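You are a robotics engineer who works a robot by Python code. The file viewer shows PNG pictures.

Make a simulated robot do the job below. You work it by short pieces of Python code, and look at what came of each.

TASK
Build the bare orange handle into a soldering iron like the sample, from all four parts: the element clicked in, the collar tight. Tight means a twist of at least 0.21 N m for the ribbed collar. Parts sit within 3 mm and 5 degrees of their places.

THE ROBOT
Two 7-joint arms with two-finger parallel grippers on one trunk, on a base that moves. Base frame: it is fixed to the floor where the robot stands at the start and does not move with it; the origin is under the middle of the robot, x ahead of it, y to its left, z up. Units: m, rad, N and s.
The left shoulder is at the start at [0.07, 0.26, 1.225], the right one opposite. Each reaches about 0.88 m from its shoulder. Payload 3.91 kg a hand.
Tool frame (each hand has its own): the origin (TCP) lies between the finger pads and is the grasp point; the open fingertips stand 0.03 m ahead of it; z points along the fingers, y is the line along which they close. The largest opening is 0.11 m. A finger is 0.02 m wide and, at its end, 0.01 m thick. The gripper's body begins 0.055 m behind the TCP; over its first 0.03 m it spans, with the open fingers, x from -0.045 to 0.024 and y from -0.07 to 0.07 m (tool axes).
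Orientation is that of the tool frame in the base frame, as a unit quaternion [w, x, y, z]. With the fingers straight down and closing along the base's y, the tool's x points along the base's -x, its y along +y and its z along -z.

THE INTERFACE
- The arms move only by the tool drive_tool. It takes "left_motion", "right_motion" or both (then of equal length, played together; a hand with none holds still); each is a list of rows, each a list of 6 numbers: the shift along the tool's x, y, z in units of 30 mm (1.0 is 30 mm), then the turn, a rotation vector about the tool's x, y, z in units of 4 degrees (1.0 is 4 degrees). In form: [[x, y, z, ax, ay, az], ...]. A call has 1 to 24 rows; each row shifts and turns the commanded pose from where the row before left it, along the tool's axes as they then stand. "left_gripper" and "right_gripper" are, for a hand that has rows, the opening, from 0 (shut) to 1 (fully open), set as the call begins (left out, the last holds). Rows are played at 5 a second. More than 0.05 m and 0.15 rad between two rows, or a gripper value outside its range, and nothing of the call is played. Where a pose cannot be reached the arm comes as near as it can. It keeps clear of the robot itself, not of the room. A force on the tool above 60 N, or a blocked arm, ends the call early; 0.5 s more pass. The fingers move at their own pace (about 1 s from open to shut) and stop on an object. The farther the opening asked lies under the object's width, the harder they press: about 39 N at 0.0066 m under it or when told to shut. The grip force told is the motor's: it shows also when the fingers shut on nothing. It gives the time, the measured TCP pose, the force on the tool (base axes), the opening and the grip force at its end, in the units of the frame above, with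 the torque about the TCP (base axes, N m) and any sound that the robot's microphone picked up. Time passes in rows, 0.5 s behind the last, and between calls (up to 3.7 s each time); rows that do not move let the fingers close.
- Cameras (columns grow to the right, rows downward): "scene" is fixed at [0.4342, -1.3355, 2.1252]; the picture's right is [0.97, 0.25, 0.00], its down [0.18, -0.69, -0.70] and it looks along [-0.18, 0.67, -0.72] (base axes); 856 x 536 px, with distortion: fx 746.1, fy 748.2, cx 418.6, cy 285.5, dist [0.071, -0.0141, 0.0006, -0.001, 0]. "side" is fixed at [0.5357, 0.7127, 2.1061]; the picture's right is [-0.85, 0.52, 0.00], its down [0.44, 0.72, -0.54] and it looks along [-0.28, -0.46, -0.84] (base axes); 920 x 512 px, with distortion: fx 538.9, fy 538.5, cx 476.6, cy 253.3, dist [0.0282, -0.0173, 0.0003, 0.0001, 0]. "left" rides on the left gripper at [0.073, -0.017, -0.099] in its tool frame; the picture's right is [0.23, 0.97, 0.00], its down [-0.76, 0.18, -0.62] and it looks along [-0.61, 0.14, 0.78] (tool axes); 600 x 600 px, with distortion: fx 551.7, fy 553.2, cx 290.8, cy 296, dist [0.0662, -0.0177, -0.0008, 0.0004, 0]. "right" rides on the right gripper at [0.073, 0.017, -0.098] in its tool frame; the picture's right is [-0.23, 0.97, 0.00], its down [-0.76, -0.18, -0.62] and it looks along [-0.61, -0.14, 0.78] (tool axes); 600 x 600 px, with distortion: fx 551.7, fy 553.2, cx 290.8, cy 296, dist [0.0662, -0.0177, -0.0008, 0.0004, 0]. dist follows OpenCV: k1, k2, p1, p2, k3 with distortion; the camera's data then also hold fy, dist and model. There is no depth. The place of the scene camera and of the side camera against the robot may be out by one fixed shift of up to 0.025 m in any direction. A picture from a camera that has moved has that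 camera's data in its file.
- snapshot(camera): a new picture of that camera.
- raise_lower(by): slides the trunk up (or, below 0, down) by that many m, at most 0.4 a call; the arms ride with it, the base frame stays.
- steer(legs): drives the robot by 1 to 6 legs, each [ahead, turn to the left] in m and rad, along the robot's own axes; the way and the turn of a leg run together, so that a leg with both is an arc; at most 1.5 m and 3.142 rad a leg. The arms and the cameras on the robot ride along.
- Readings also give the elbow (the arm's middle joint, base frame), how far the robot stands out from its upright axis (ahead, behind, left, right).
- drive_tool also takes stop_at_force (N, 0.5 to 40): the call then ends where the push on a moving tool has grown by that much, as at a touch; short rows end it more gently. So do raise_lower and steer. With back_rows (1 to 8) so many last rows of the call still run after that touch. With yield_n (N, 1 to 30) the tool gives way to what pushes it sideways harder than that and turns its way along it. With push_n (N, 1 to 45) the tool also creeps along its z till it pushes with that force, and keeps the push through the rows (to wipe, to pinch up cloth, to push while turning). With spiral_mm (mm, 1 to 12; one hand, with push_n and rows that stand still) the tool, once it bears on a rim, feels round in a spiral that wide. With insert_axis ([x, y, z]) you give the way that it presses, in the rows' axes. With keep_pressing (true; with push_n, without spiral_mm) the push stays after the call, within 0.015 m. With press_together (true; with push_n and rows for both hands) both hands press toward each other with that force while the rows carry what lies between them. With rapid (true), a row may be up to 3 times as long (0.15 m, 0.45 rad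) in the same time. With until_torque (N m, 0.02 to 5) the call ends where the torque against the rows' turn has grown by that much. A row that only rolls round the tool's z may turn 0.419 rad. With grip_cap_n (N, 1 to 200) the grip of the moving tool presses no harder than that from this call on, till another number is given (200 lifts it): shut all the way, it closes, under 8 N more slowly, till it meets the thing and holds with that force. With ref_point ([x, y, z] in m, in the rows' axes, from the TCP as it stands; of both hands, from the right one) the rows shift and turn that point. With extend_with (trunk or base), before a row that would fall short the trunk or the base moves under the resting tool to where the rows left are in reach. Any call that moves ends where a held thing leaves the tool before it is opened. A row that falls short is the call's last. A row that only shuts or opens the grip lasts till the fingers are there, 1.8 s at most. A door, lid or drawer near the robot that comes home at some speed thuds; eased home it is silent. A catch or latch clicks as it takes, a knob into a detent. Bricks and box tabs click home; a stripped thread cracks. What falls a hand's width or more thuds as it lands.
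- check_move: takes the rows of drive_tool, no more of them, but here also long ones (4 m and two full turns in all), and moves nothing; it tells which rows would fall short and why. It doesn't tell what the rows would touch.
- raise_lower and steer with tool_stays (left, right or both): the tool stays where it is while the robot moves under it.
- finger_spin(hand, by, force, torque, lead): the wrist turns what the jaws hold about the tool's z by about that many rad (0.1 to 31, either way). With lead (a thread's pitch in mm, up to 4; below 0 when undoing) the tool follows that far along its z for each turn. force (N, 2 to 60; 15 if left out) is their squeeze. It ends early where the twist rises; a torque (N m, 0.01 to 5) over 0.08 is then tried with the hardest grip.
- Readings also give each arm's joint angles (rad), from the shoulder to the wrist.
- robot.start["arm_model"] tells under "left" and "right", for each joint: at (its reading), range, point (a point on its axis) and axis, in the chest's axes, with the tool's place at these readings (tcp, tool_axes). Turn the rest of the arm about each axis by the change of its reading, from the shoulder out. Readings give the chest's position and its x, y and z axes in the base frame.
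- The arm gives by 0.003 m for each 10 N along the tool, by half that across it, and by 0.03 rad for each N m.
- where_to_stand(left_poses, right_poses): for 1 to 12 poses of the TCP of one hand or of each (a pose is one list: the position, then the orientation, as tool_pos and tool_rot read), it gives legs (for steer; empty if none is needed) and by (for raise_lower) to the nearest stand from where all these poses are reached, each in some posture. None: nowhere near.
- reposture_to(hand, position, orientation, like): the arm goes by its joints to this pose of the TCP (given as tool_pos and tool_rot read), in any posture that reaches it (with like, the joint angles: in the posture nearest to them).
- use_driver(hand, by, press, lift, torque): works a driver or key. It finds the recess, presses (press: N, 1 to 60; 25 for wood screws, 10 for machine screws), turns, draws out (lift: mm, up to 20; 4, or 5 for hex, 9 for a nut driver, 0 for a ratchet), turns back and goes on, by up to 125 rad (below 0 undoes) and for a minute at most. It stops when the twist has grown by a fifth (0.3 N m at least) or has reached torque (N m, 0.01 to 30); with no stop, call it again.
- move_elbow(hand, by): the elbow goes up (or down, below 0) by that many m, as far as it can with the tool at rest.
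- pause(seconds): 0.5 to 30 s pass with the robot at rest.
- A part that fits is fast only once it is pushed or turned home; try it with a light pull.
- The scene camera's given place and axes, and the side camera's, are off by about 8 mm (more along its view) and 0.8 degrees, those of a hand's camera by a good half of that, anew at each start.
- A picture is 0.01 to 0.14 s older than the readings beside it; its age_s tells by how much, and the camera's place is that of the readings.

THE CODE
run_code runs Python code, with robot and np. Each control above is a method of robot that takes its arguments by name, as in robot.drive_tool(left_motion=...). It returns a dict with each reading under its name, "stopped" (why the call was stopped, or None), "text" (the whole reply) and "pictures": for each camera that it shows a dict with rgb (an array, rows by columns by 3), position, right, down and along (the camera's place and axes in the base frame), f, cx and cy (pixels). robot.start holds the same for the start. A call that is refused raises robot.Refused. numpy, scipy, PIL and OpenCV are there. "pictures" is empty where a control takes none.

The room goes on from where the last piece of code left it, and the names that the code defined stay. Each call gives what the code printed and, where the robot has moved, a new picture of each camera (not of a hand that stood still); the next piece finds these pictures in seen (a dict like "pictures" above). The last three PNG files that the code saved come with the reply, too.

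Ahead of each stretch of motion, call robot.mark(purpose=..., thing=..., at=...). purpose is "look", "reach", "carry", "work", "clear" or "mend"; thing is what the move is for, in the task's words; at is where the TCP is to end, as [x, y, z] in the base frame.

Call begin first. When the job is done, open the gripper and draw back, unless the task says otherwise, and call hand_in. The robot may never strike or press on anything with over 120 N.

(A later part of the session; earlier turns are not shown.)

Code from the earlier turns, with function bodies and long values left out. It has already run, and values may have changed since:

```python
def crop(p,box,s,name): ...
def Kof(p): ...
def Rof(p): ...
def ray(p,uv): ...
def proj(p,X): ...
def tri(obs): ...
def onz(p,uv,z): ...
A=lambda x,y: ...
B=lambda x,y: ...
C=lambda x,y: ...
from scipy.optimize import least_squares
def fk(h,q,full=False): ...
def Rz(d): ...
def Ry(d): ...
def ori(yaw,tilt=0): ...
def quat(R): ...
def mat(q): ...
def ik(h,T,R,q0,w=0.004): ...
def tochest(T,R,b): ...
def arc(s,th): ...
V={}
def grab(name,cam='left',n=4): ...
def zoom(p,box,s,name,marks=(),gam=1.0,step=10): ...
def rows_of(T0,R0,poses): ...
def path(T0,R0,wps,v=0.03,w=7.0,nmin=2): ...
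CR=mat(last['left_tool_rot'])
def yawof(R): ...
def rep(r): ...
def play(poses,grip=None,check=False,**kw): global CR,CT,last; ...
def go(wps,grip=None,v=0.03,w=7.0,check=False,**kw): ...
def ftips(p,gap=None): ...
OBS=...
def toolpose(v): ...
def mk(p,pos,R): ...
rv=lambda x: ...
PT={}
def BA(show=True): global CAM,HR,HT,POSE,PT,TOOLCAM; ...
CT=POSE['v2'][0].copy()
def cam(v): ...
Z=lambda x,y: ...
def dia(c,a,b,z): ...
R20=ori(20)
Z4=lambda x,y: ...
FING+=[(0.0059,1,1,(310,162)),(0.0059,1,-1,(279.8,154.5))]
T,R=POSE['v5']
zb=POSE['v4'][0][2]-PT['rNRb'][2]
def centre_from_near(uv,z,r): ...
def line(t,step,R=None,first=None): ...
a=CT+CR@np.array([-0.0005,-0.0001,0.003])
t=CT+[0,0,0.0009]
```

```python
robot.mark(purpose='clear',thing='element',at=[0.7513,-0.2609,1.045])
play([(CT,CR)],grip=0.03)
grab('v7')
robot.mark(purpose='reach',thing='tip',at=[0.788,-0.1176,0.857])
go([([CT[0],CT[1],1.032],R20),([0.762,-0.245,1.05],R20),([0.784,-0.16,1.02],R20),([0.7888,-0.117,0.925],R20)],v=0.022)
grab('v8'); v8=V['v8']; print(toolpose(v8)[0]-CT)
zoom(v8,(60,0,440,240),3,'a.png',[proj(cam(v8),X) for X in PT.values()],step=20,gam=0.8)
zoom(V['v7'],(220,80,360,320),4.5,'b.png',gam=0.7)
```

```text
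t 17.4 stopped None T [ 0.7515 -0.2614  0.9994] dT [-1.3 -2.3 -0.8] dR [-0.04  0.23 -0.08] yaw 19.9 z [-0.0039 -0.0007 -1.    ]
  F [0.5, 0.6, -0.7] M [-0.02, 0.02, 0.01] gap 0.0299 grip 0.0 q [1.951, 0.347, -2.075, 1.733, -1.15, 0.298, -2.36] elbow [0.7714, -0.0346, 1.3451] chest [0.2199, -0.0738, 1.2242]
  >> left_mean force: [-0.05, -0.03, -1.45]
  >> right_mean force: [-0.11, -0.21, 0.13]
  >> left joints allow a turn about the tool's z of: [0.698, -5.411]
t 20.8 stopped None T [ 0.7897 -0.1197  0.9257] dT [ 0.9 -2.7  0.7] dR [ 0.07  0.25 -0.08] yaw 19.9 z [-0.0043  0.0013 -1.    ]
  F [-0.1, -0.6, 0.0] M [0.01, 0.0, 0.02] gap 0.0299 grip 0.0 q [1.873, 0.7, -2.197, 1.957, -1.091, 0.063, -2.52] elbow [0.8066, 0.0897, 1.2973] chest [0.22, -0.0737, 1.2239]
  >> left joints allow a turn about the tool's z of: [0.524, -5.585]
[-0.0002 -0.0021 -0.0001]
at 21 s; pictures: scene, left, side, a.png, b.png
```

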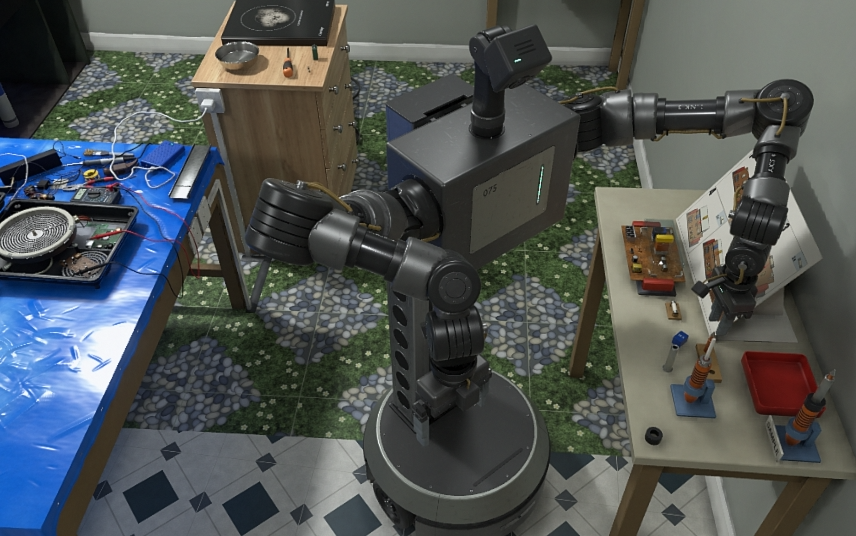

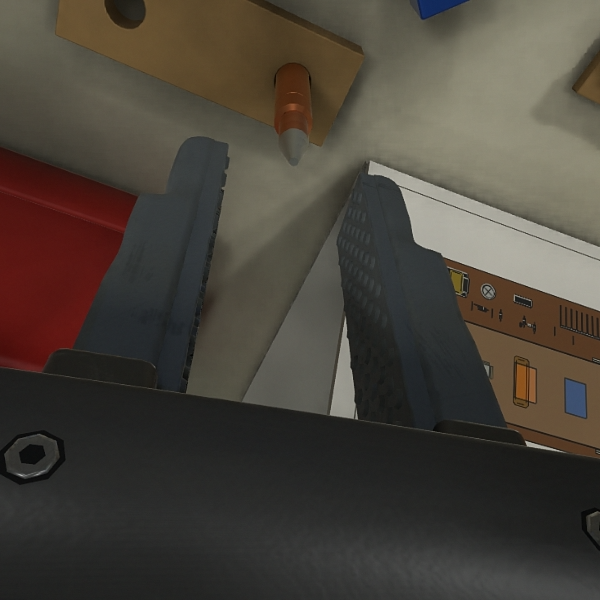

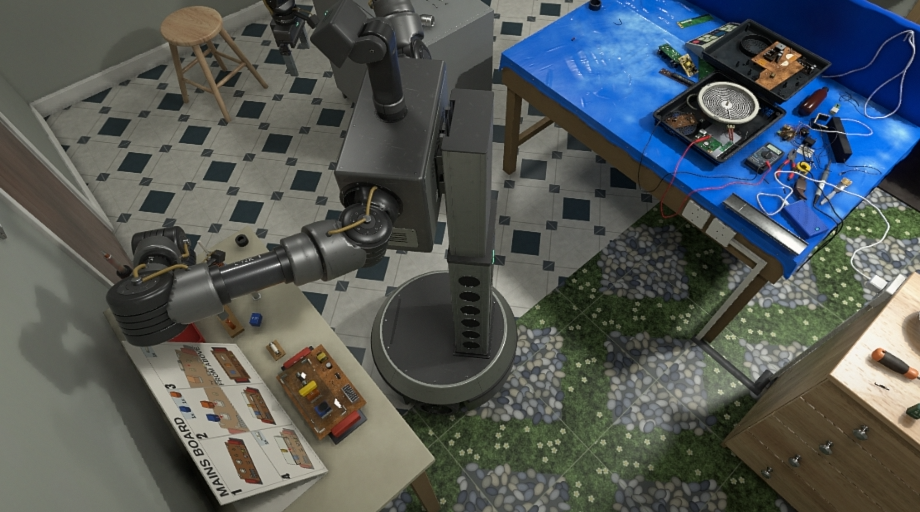

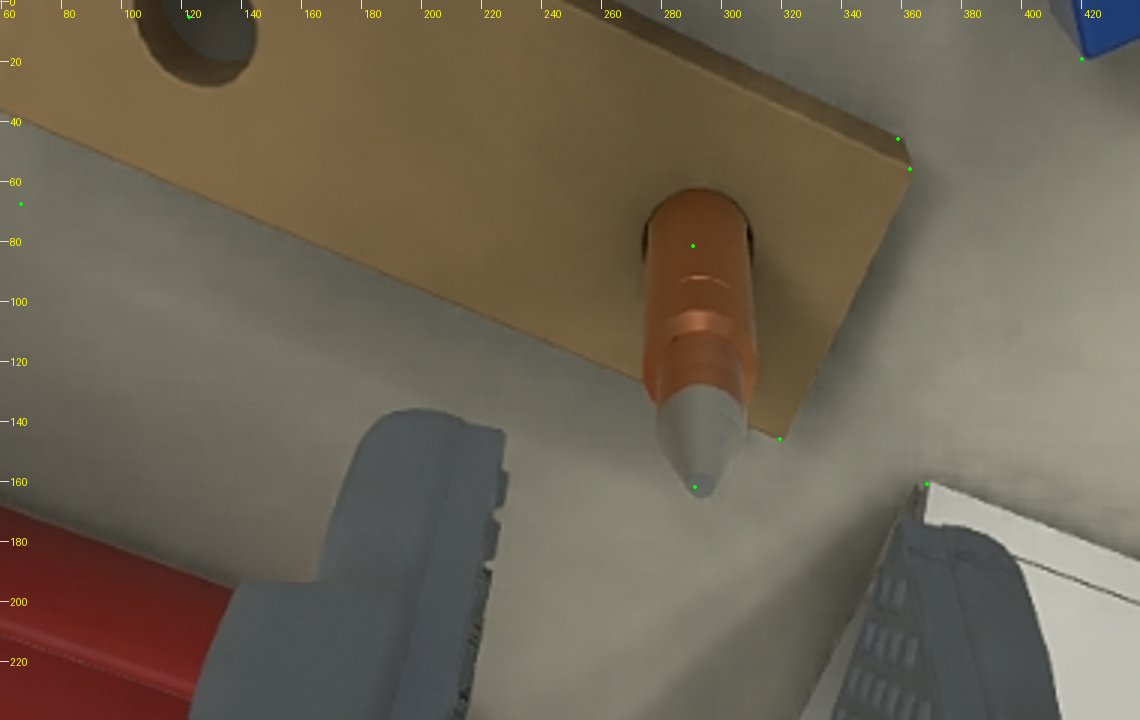

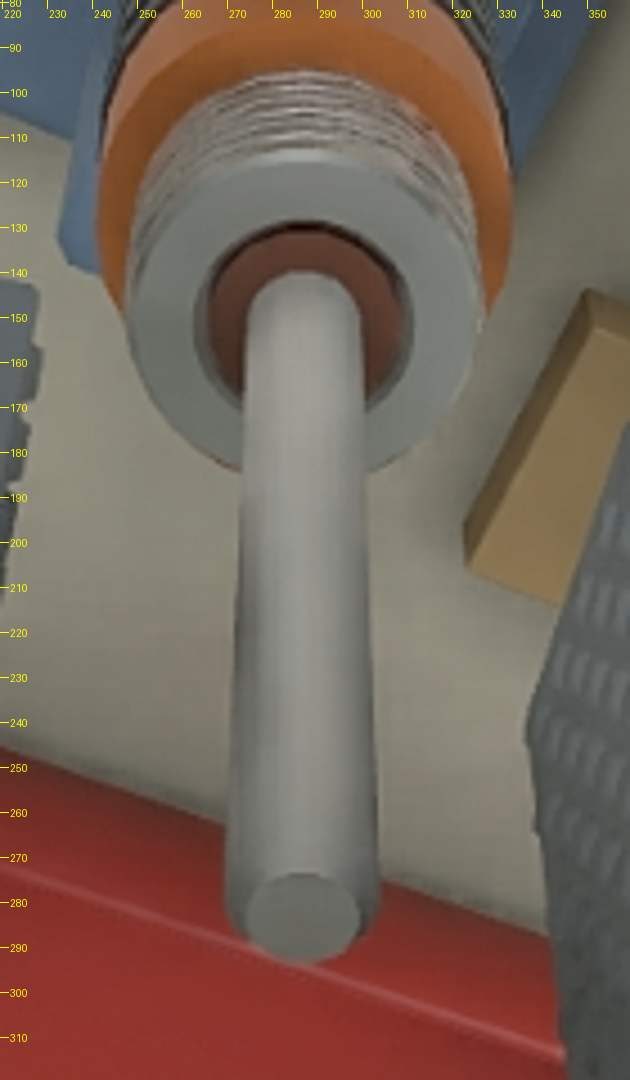

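```python
def locate(v,obs):
    T,R=toolpose(v); ns=list(obs)
    def c(d): 
        t=T+d[:3]; r=rv(d[3:])@R; return t,r,mk(v,t+r@HT,r@HR)
    f=lambda d: np.r_[(np.atleast_2d(proj(c(d)[2],[PT[n] for n in ns]))-np.array([obs[n] for n in ns])).ravel()/0.5,d/([.0008]*3+[.0015]*3)]
    s=least_squares(f,np.zeros(6),x_scale=1e-3); print('locate',(s.x*1000).round(1),'res',np.abs(s.fun[:-6]).max()*.5); return c(s.x)
Z8=lambda x,y:(60+x/3-.5,y/3-.5)
OBS['v8']={'tipT':Z8(701,485),'tipH':Z8(698,243),'rNR':Z8(914,169),'rNRb':Z8(902,137),'rFR':Z8(783,439),'card':Z8(930,481),'b3':Z8(1087,59)}
T,R,c=locate(v8,OBS['v8']); d=(PT['tipT']+PT['tipH'])/2-T; print(d)
t=CT+d; t[2]=0.857
go([(t,R20)],v=0.018)
play([(CT,CR)],grip=0.0)
grab('v9'); v9=V['v9']; print(toolpose(v9)[0]-CT)
zoom(v9,(220,90,420,380),4,'a.png',[proj(cam(v9),X) for X in PT.values()],step=20,gam=0.7)
```

```text
locate [ 0.3 -0.4  0.3  0.2 -0.3  0.5] res 0.4750777668881483
[-0.0008  0.002  -0.0817]
t 22.4 stopped None T [ 0.787  -0.1156  0.8571] dT [-1.  -0.6  0.1] dR [ 0.07  0.25 -0.08] yaw 19.9 z [-0.0043  0.0013 -1.    ]
  F [0.0, 0.6, -0.3] M [-0.02, -0.03, -0.02] gap 0.0299 grip 0.1 q [1.695, 0.698, -2.171, 1.88, -1.045, -0.056, -2.58] elbow [0.8136, 0.083, 1.2451] chest [0.2202, -0.0751, 1.2228]
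  >> left joints allow a turn about the tool's z of: [0.524, -5.585]
t 23.2 stopped None T [ 0.7868 -0.1164  0.8589] dT [-1.2 -1.4  1.9] dR [ 0.13 -0.09 -0.08] yaw 19.9 z [ 0.0016  0.0023 -1.    ]
  F [0.6, -1.0, 0.1] M [-0.01, 0.0, 0.03] gap 0.0109 grip 39.6 q [1.695, 0.696, -2.171, 1.883, -1.045, -0.063, -2.576] elbow [0.8122, 0.0814, 1.2447] chest [0.2201, -0.0752, 1.2228]
  >> left_mean force: [-0.3, -0.66, 0.28]
  >> right_mean force: [0.08, 0.08, -0.06]
  >> left joints allow a turn about the tool's z of: [0.524, -5.585]
[-0.001  -0.0019  0.0016]
at 23 s; pictures: scene, left, side, a.png
```

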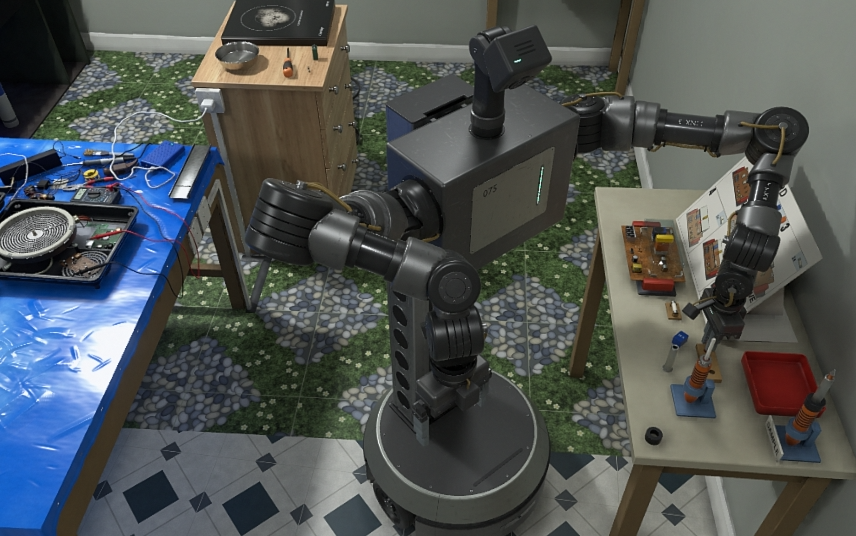

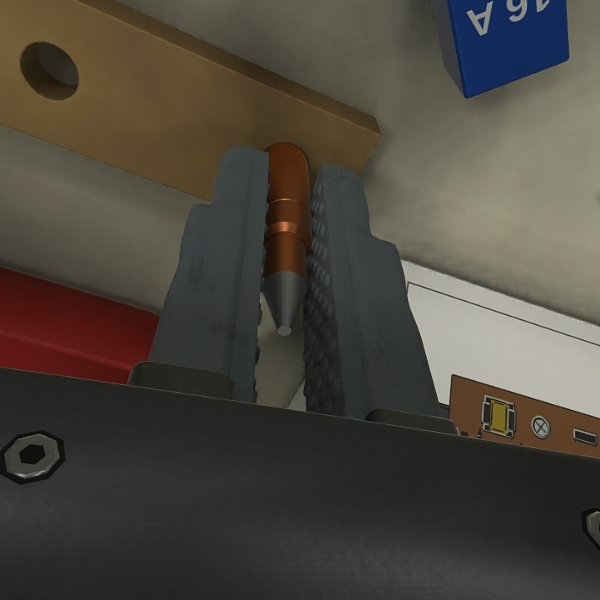

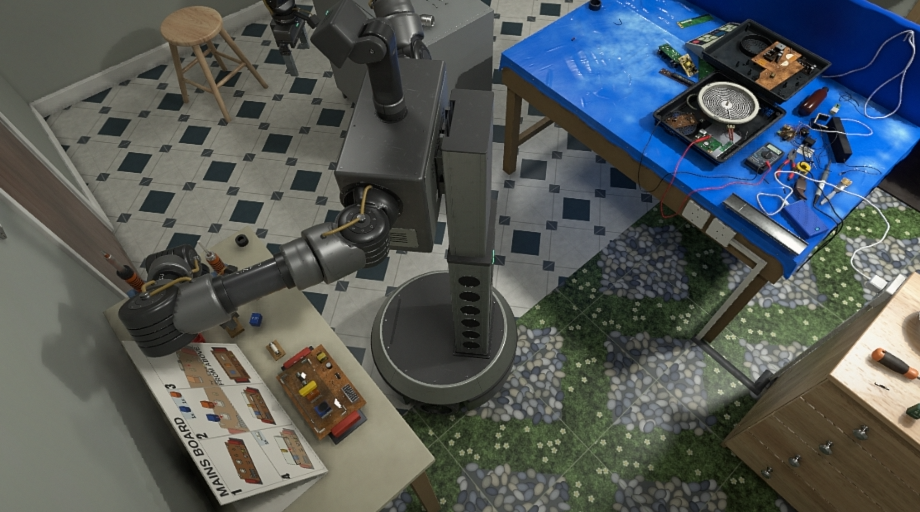

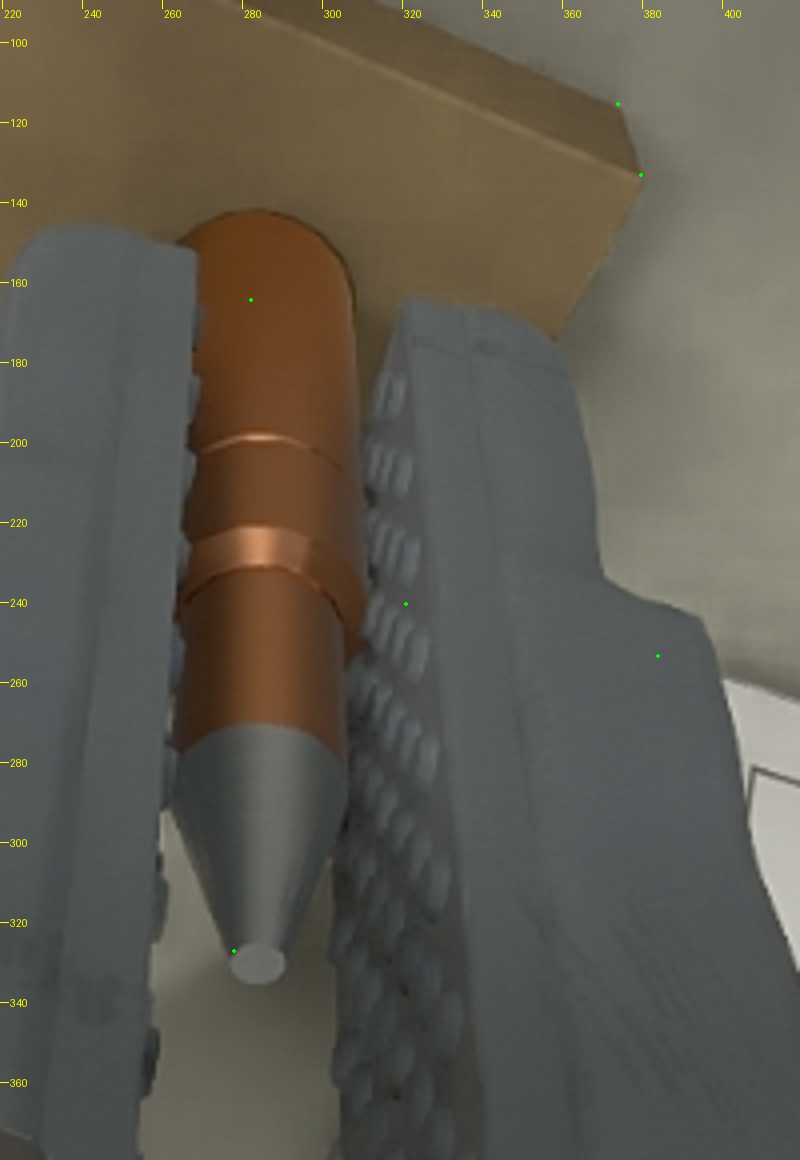

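```python
robot.mark(purpose='carry',thing='tip',at=[0.752,-0.2605,1.024])
go([([CT[0],CT[1],0.905],R20),([0.782,-0.14,1.03],R20),([0.765,-0.22,1.088],R20),([0.7538,-0.2587,1.078],R20)],v=0.022)
grab('v10'); v10=V['v10']; print(toolpose(v10)[0]-CT)
zoom(v10,(230,30,350,200),7,'a.png',[proj(cam(v10),PT['han']),proj(cam(v10),PT['han']+[0,0,0.0596])],gam=0.7)
zoom(v10,(150,0,600,350),2.6,'c.png',[proj(cam(v10),X) for X in PT.values()],step=20)
```

```text
t 27.3 stopped None T [ 0.7535 -0.2601  1.0795] dT [-0.3 -1.4  1.5] dR [ 0.25 -0.07  0.04] yaw 20.0 z [ 0.0013  0.0043 -1.    ]
  F [0.2, -0.5, -0.2] M [-0.01, -0.01, -0.04] gap 0.0109 grip 38.9 q [2.093, 0.353, -2.025, 1.723, -1.243, 0.443, -2.386] elbow [0.7533, -0.0206, 1.395] chest [0.2209, -0.0738, 1.2242]
  >> left joints allow a turn about the tool's z of: [0.698, -5.411]
[-0.0014 -0.0007  0.0012]
at 27 s; pictures: scene, left, side, a.png, c.png
```

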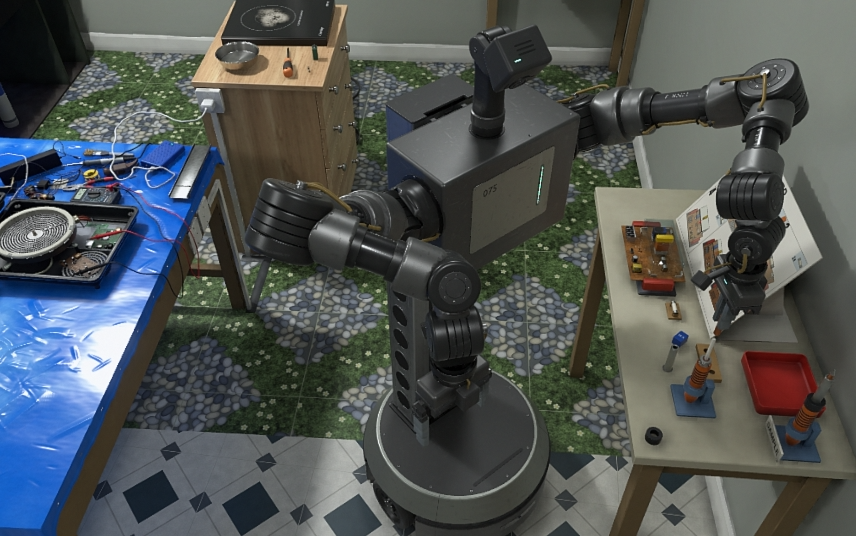

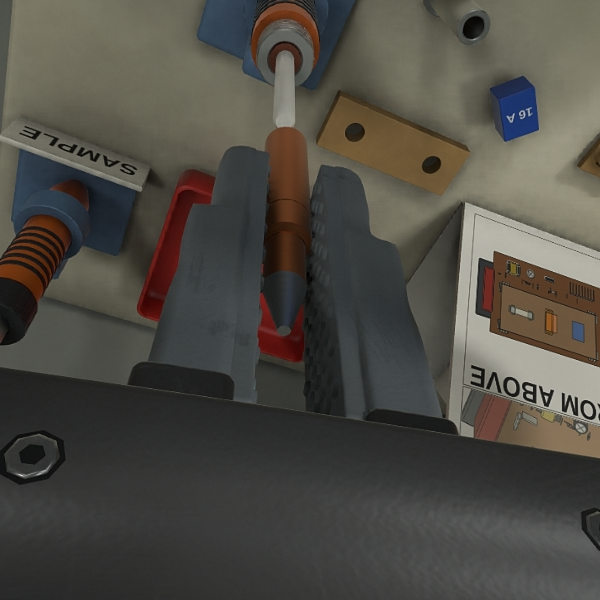

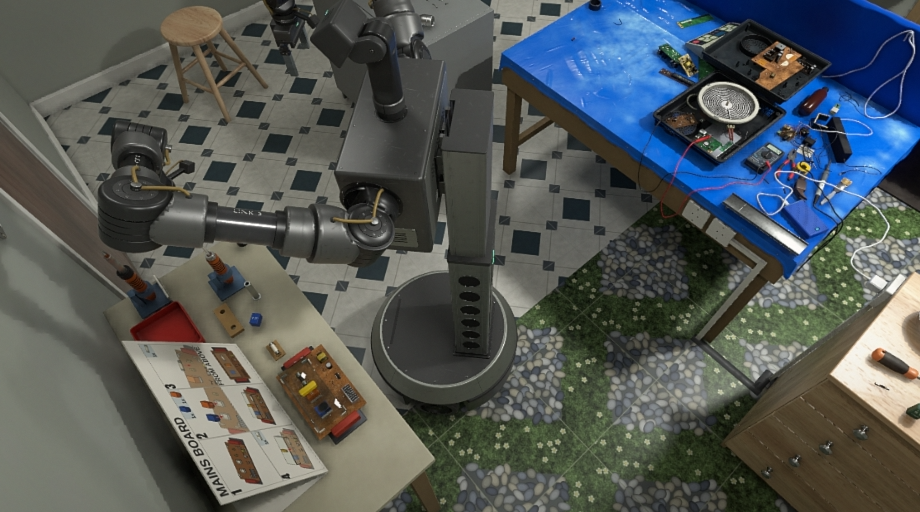

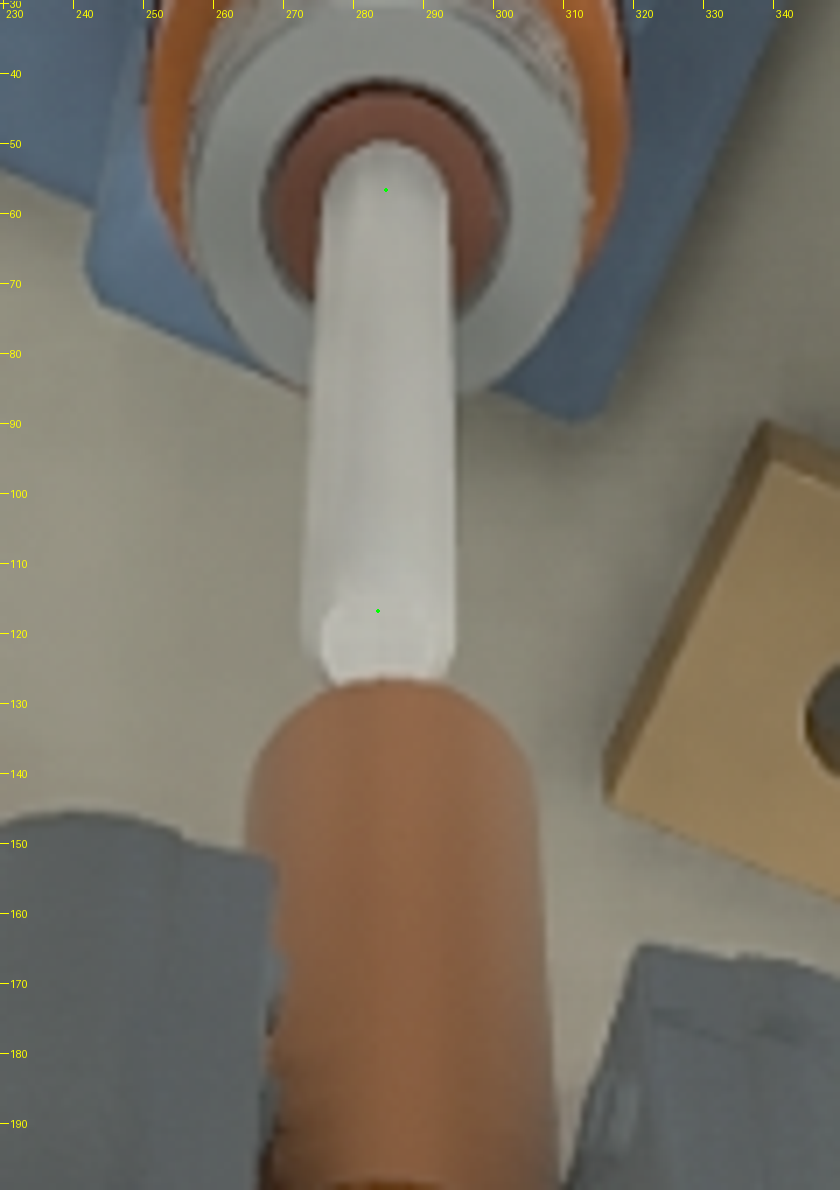

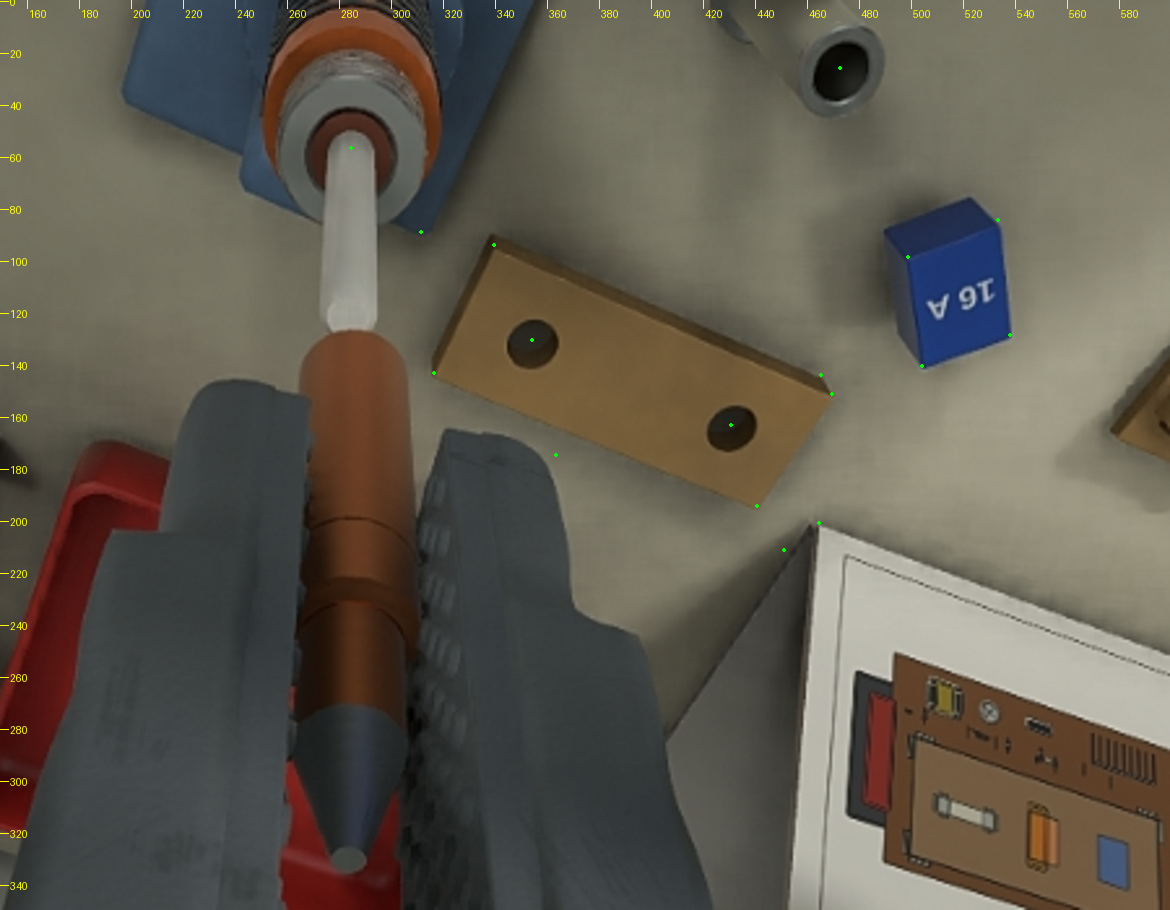

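```python
OBS['v10']={'han':(284.6,58.6),'rodT':(283.4,121.8),'elH':Z(532.5,344),'tipH':Z(732,428.5),'rNL':Z(494,248),'rFL':Z(433,375),'rFR':Z(758,508),'rNR':Z(833,397),'slT':Z(841,71),'b1':Z(999,223),'b2':Z(1012,338),'b3':Z(923,369),'b4':Z(908,260),'card':Z(819,525)}
OBS['v7']={'han':(286.8,151),'rodT':(286.8,283.2),'rFL':(323.3,205.3),'rNL':(352.2,152)}
BA(False)
T,R=POSE['v10']; print(HT,'pose-CT',T-CT,PT['han'],PT['rodT'],'rod top in tool',R.T@(PT['rodT']-T),R.T@(PT['han']-T))
T9=locate(v9,{'rNR':(380,134),'rNRb':(375,116),'b3':(465.5,98)})[0]
zb=T9[2]-PT['rNRb'][2]; print('zb',zb)
print('tip bottom',centre_from_near((285.3,126.3),zb,0.006),'top',onz(TOOLCAM,(283.9,330.2),T9[2]-PT['tipT'][2]))
print('rod top by height',onz(TOOLCAM,(283.4,121.8),T[2]-1.003),onz(TOOLCAM,(283.4,121.8),T[2]-1.0045))
```

```text
[ 0.0644 -0.014  -0.0899] pose-CT [-0.0018 -0.0008  0.0008] [ 0.7523 -0.2605  0.9426] [ 0.753  -0.26    1.0024] rod top in tool [-0.0007 -0.0009  0.0765] [ 0.0002 -0.0013  0.1362]
locate [-0.1 -0.1 -0.2 -0.2  0.  -0. ] res 0.513943297744504
zb 0.05879470767177508
tip bottom [-0.0008 -0.0003  0.0588] top [-0.0014  0.0002 -0.0168]
rod top by height [-0.0005 -0.001   0.0758] [ 0.0001 -0.0011  0.0743]
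at 27 s; pictures: none, as the robot has not moved
```

```python
def down(a,steps): return [(a-np.array([0,0,s/1000]),CR) for s in np.cumsum(steps)]
a=CT+CR@np.array([0.0003,-0.0007,0])
r=play(down(a,[3,4,4,3,2,2,2,2,3,4,4,4,4,4,3,2,2,1.5,1.5,1.5,1.5,1.5]),stop_at_force=3)
grab('v11'); zoom(V['v11'],(220,60,360,350),4,'a.png',gam=0.7); print(toolpose(V['v11'])[0])
```

```text
t 32.3 stopped stopped in row 22 (left hand): the force on the tool changed by as much as was asked; the commanded pose now lies on the row's line, as far along as the tool got T [ 0.7519 -0.2599  1.0219] dT [-1.9 -0.4  3.4] dR [ 0.25 -0.07  0.04] yaw 20.0 z [ 0.0013  0.0043 -1.    ]
  F [-0.9, 0.2, 0.2] M [-0.03, 0.01, 0.01] gap 0.0109 grip 38.8 q [1.986, 0.353, -2.049, 1.733, -1.189, 0.333, -2.365] elbow [0.766, -0.0308, 1.3567] chest [0.2205, -0.0737, 1.2241]
  >> left joints allow a turn about the tool's z of: [0.698, -5.411]
  >> stopped in row 22 (left hand): the force on the tool changed by as much as was asked; the commanded pose now lies on the row's line, as far along as the tool got
[ 0.7516 -0.2614  1.0225]
at 32 s; pictures: scene, left, side, a.png
```

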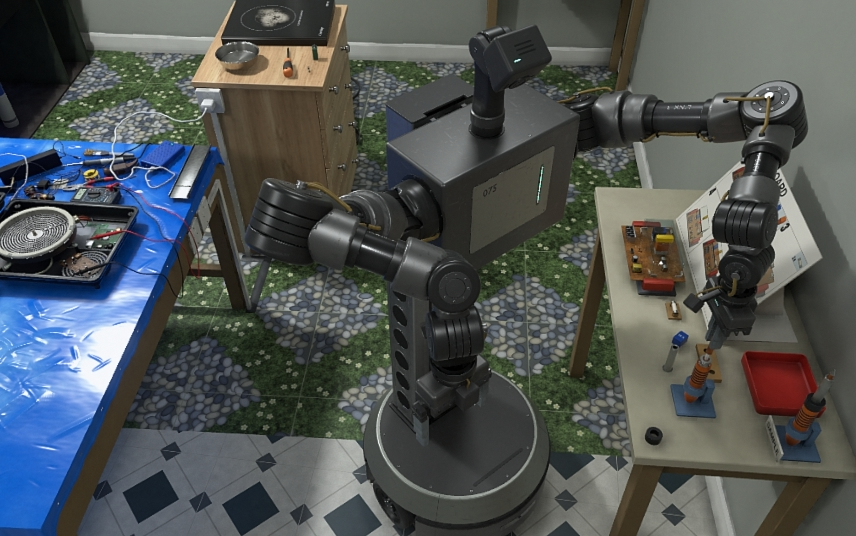

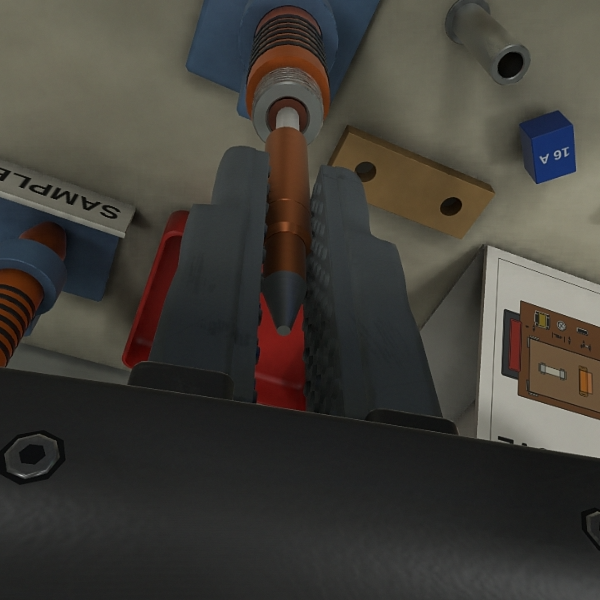

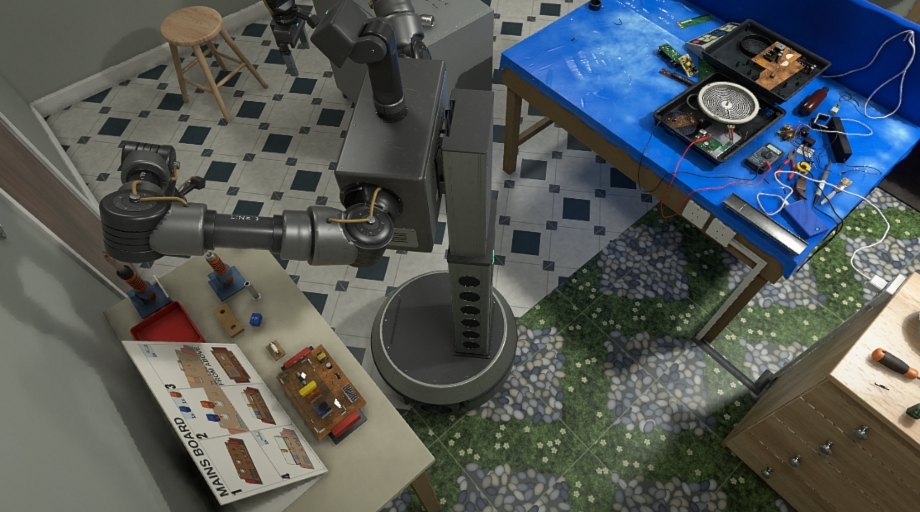

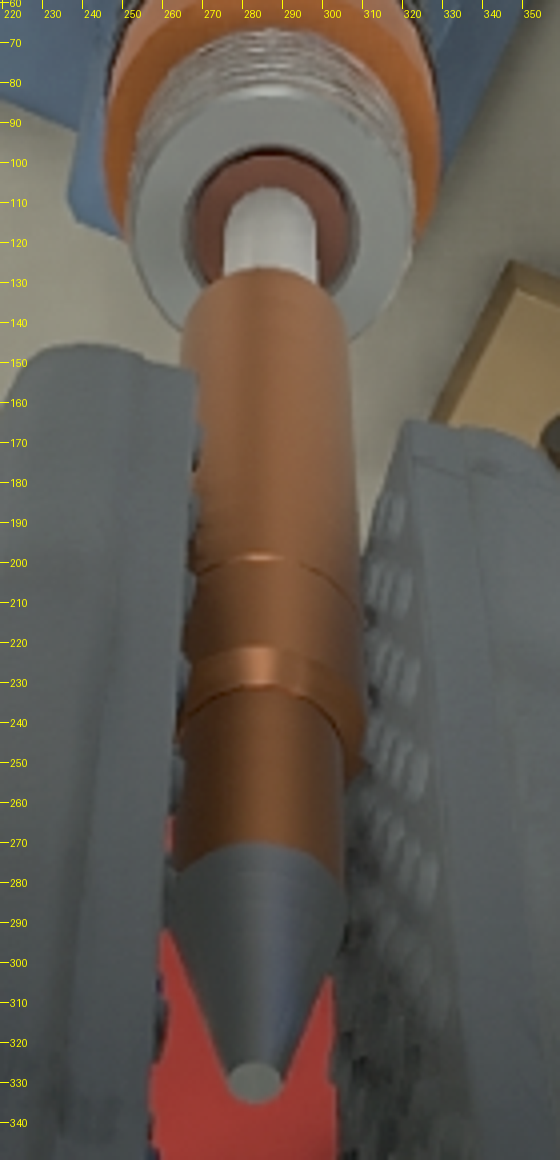

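```python
CT[2]=1.0215
robot.mark(purpose='clear',thing='tip',at=[0.752,-0.2605,1.08])
play([(CT,CR)],grip=0.034)
grab('v12')
robot.mark(purpose='reach',thing='sleeve',at=[0.708,-0.18,0.869])
R70=ori(70)
wps=[([CT[0],CT[1],1.072],ori(28)),([0.742,-0.238,1.092],ori(44)),([0.714,-0.187,1.04],ori(66)),([0.709,-0.1785,0.97],R70),([0.709,-0.1785,0.925],R70)]
go(wps,v=0.022,check=True)
go(wps,v=0.022)
grab('v13'); v13=V['v13']; print(toolpose(v13)[0]-CT)
zoom(v13,(60,0,440,300),3,'a.png',[proj(cam(v13),X) for X in PT.values()],step=20,gam=0.8)
zoom(V['v12'],(220,60,360,350),4,'b.png',gam=0.7)
```

```text
t 33.0 stopped None T [ 0.7521 -0.2603  1.0217] dT [-1.7 -0.8  0.2] dR [ 0.25 -0.07  0.04] yaw 20.0 z [ 0.0013  0.0043 -1.    ]
  F [0.0, -0.1, -0.9] M [-0.01, 0.0, 0.01] gap 0.0338 grip 0.0 q [1.986, 0.351, -2.049, 1.731, -1.189, 0.333, -2.365] elbow [0.764, -0.0313, 1.3571] chest [0.2207, -0.0738, 1.2242]
  >> left_mean force: [-0.07, 0.03, 0.3]
  >> right_mean force: [0.21, 0.14, 0.16]
  >> left joints allow a turn about the tool's z of: [0.698, -5.411]
every row is in reach
t 36.9 stopped None T [ 0.7084 -0.1808  0.9257] dT [-0.6 -2.3  0.7] dR [-0.03 -0.16 -0.2 ] yaw 69.8 z [ 0.0028 -0.0005 -1.    ]
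  F [-0.5, -0.2, -0.2] M [0.0, 0.02, 0.01] gap 0.0338 grip 0.0 q [1.796, 0.508, -2.046, 2.066, -1.161, 0.005, -1.332] elbow [0.8006, 0.0135, 1.2857] chest [0.2201, -0.0726, 1.224]
  >> left joints allow a turn about the tool's z of: [1.745, -4.363]
[-0.0022 -0.0027  0.0011]
at 37 s; pictures: scene, left, side, a.png, b.png
```

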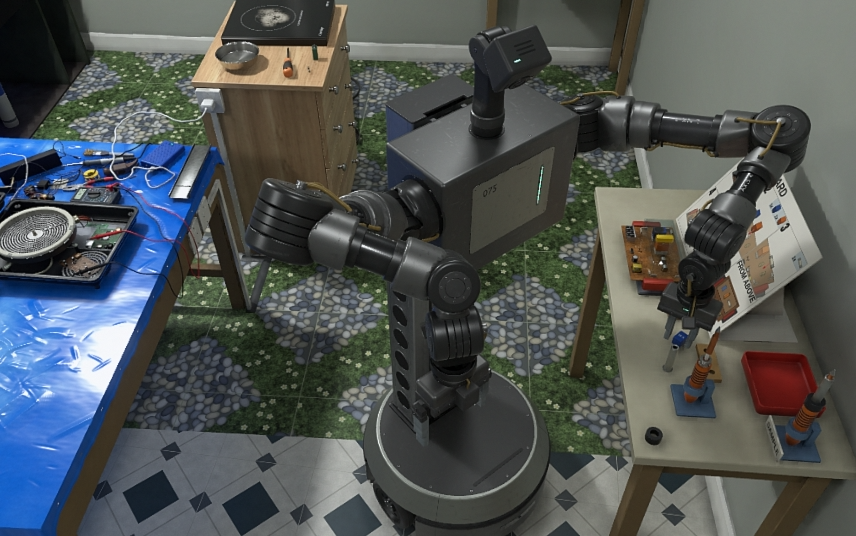

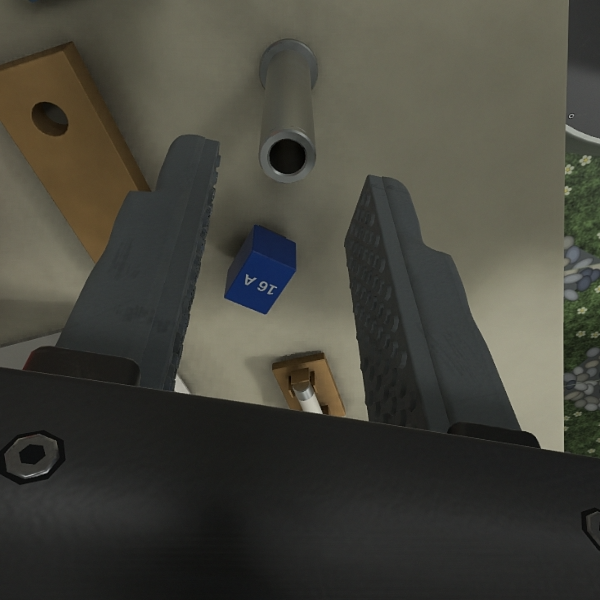

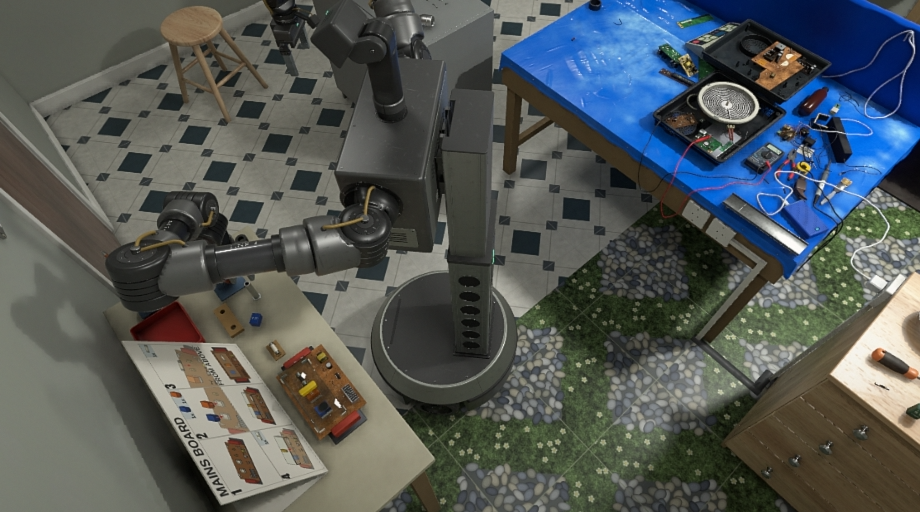

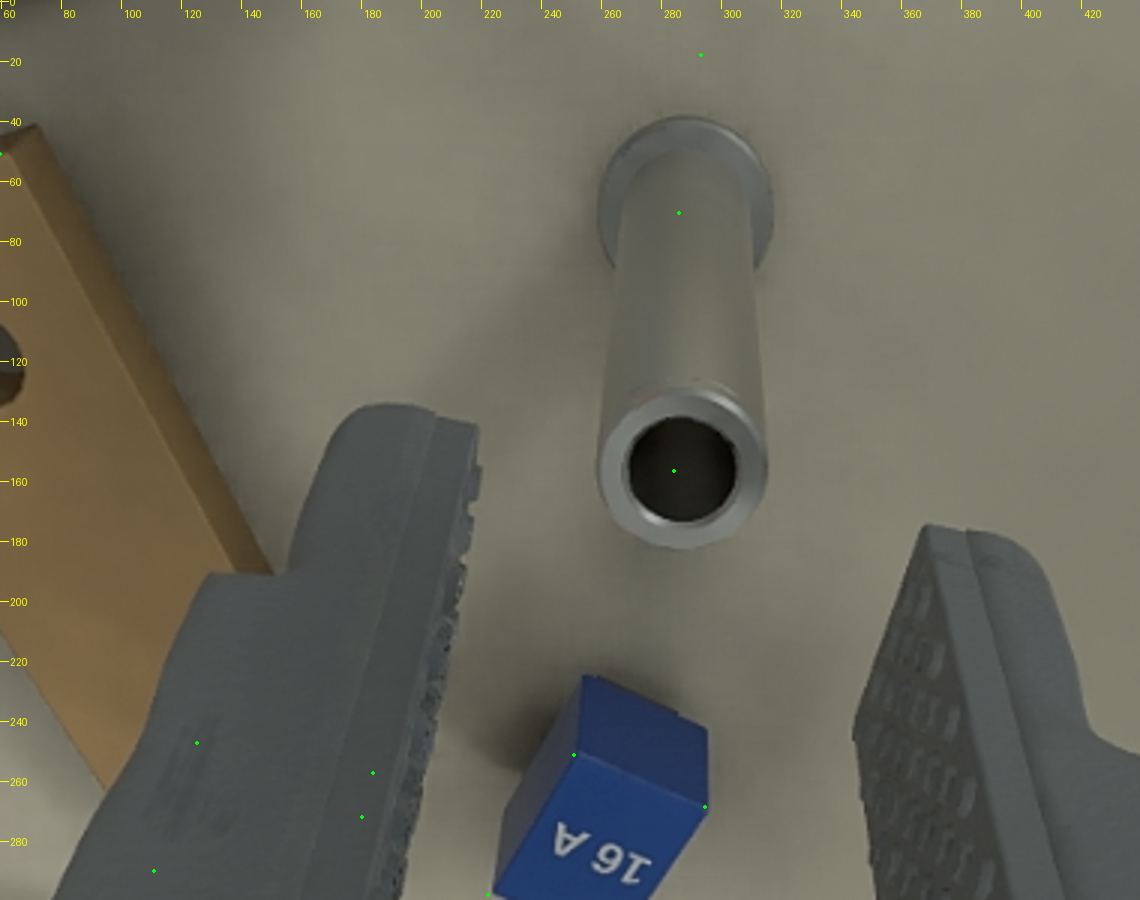

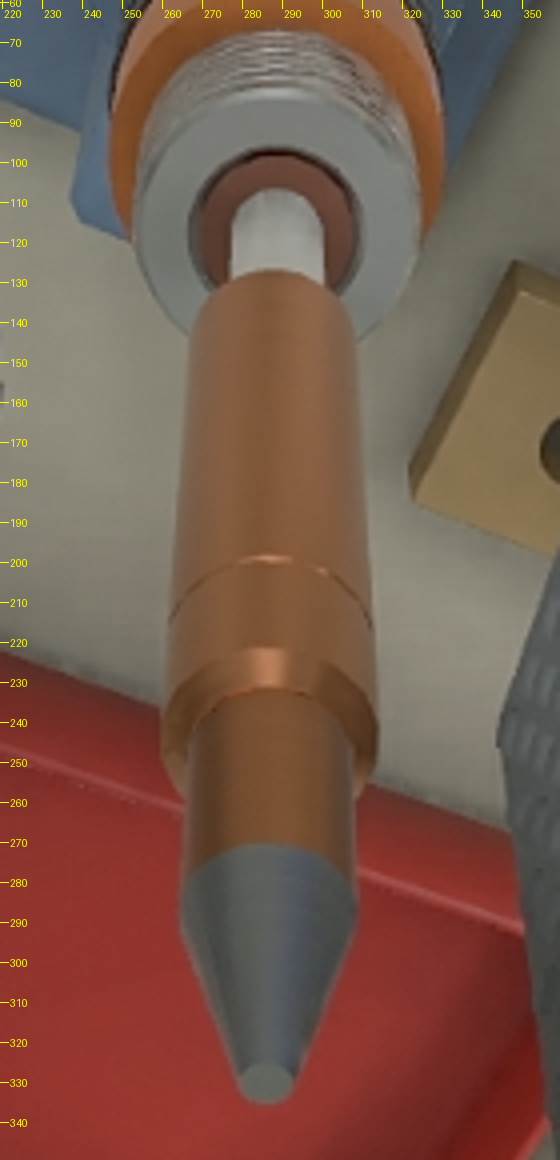

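```python
OBS['v13']={'slT':Z8(682.5,469),'slB':Z8(686,209),'b4':Z8(579,753),'b1':Z8(709,806),'b3':Z8(492,893),'elH':(50,119)}
OBS['v12']={'han':(287.8,115.8),'ironT':(286,330.3)}
BA(False); T,R=POSE['v13']; print(HT,T-CT,PT['slT'],PT['slB'],R.T@(PT['slT']-T))
d=(PT['slT']+PT['slB'])/2-T
t=CT+d; t[2]=0.869
go([(t,R70)],v=0.018)
play([(CT,CR)],grip=0.0)
grab('v14'); v14=V['v14']; print(toolpose(v14)[0]-CT)
zoom(v14,(200,70,420,380),4,'a.png',[proj(cam(v14),X) for X in PT.values()],step=20,gam=0.7)
```

```text
[ 0.0645 -0.014  -0.0899] [-0.0016 -0.0027  0.0012] [ 0.7076 -0.18    0.8721] [ 0.7075 -0.1808  0.801 ] [-0.0011  0.0003  0.0541]
t 38.2 stopped None T [ 0.7076 -0.1798  0.8706] dT [-1.6 -2.1  1.6] dR [ 0.   0.  -0.2] yaw 69.8 z [ 0.  0. -1.]
  F [-0.3, 0.5, 0.0] M [-0.02, 0.02, 0.0] gap 0.0338 grip 0.1 q [1.67, 0.494, -2.082, 1.997, -1.112, -0.105, -1.391] elbow [0.8014, 0.0069, 1.2437] chest [0.2203, -0.0725, 1.224]
  >> left joints allow a turn about the tool's z of: [1.571, -4.363]
t 39.0 stopped None T [ 0.7076 -0.1794  0.8705] dT [-1.6 -1.7  1.5] dR [ 0.   0.  -0.2] yaw 69.8 z [ 0.  0. -1.]
  F [-0.9, 0.0, 0.4] M [0.02, 0.02, -0.01] gap 0.0151 grip 39.0 q [1.669, 0.496, -2.082, 1.997, -1.112, -0.106, -1.389] elbow [0.8051, 0.0036, 1.2452] chest [0.2203, -0.0725, 1.224]
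  >> left_mean force: [-0.18, 0.08, -0.18]
  >> right_mean force: [0.09, -0.02, 0.17]
  >> left joints allow a turn about the tool's z of: [1.571, -4.363]
[-0.0025 -0.0014  0.0007]
at 39 s; pictures: scene, left, side, a.png
```

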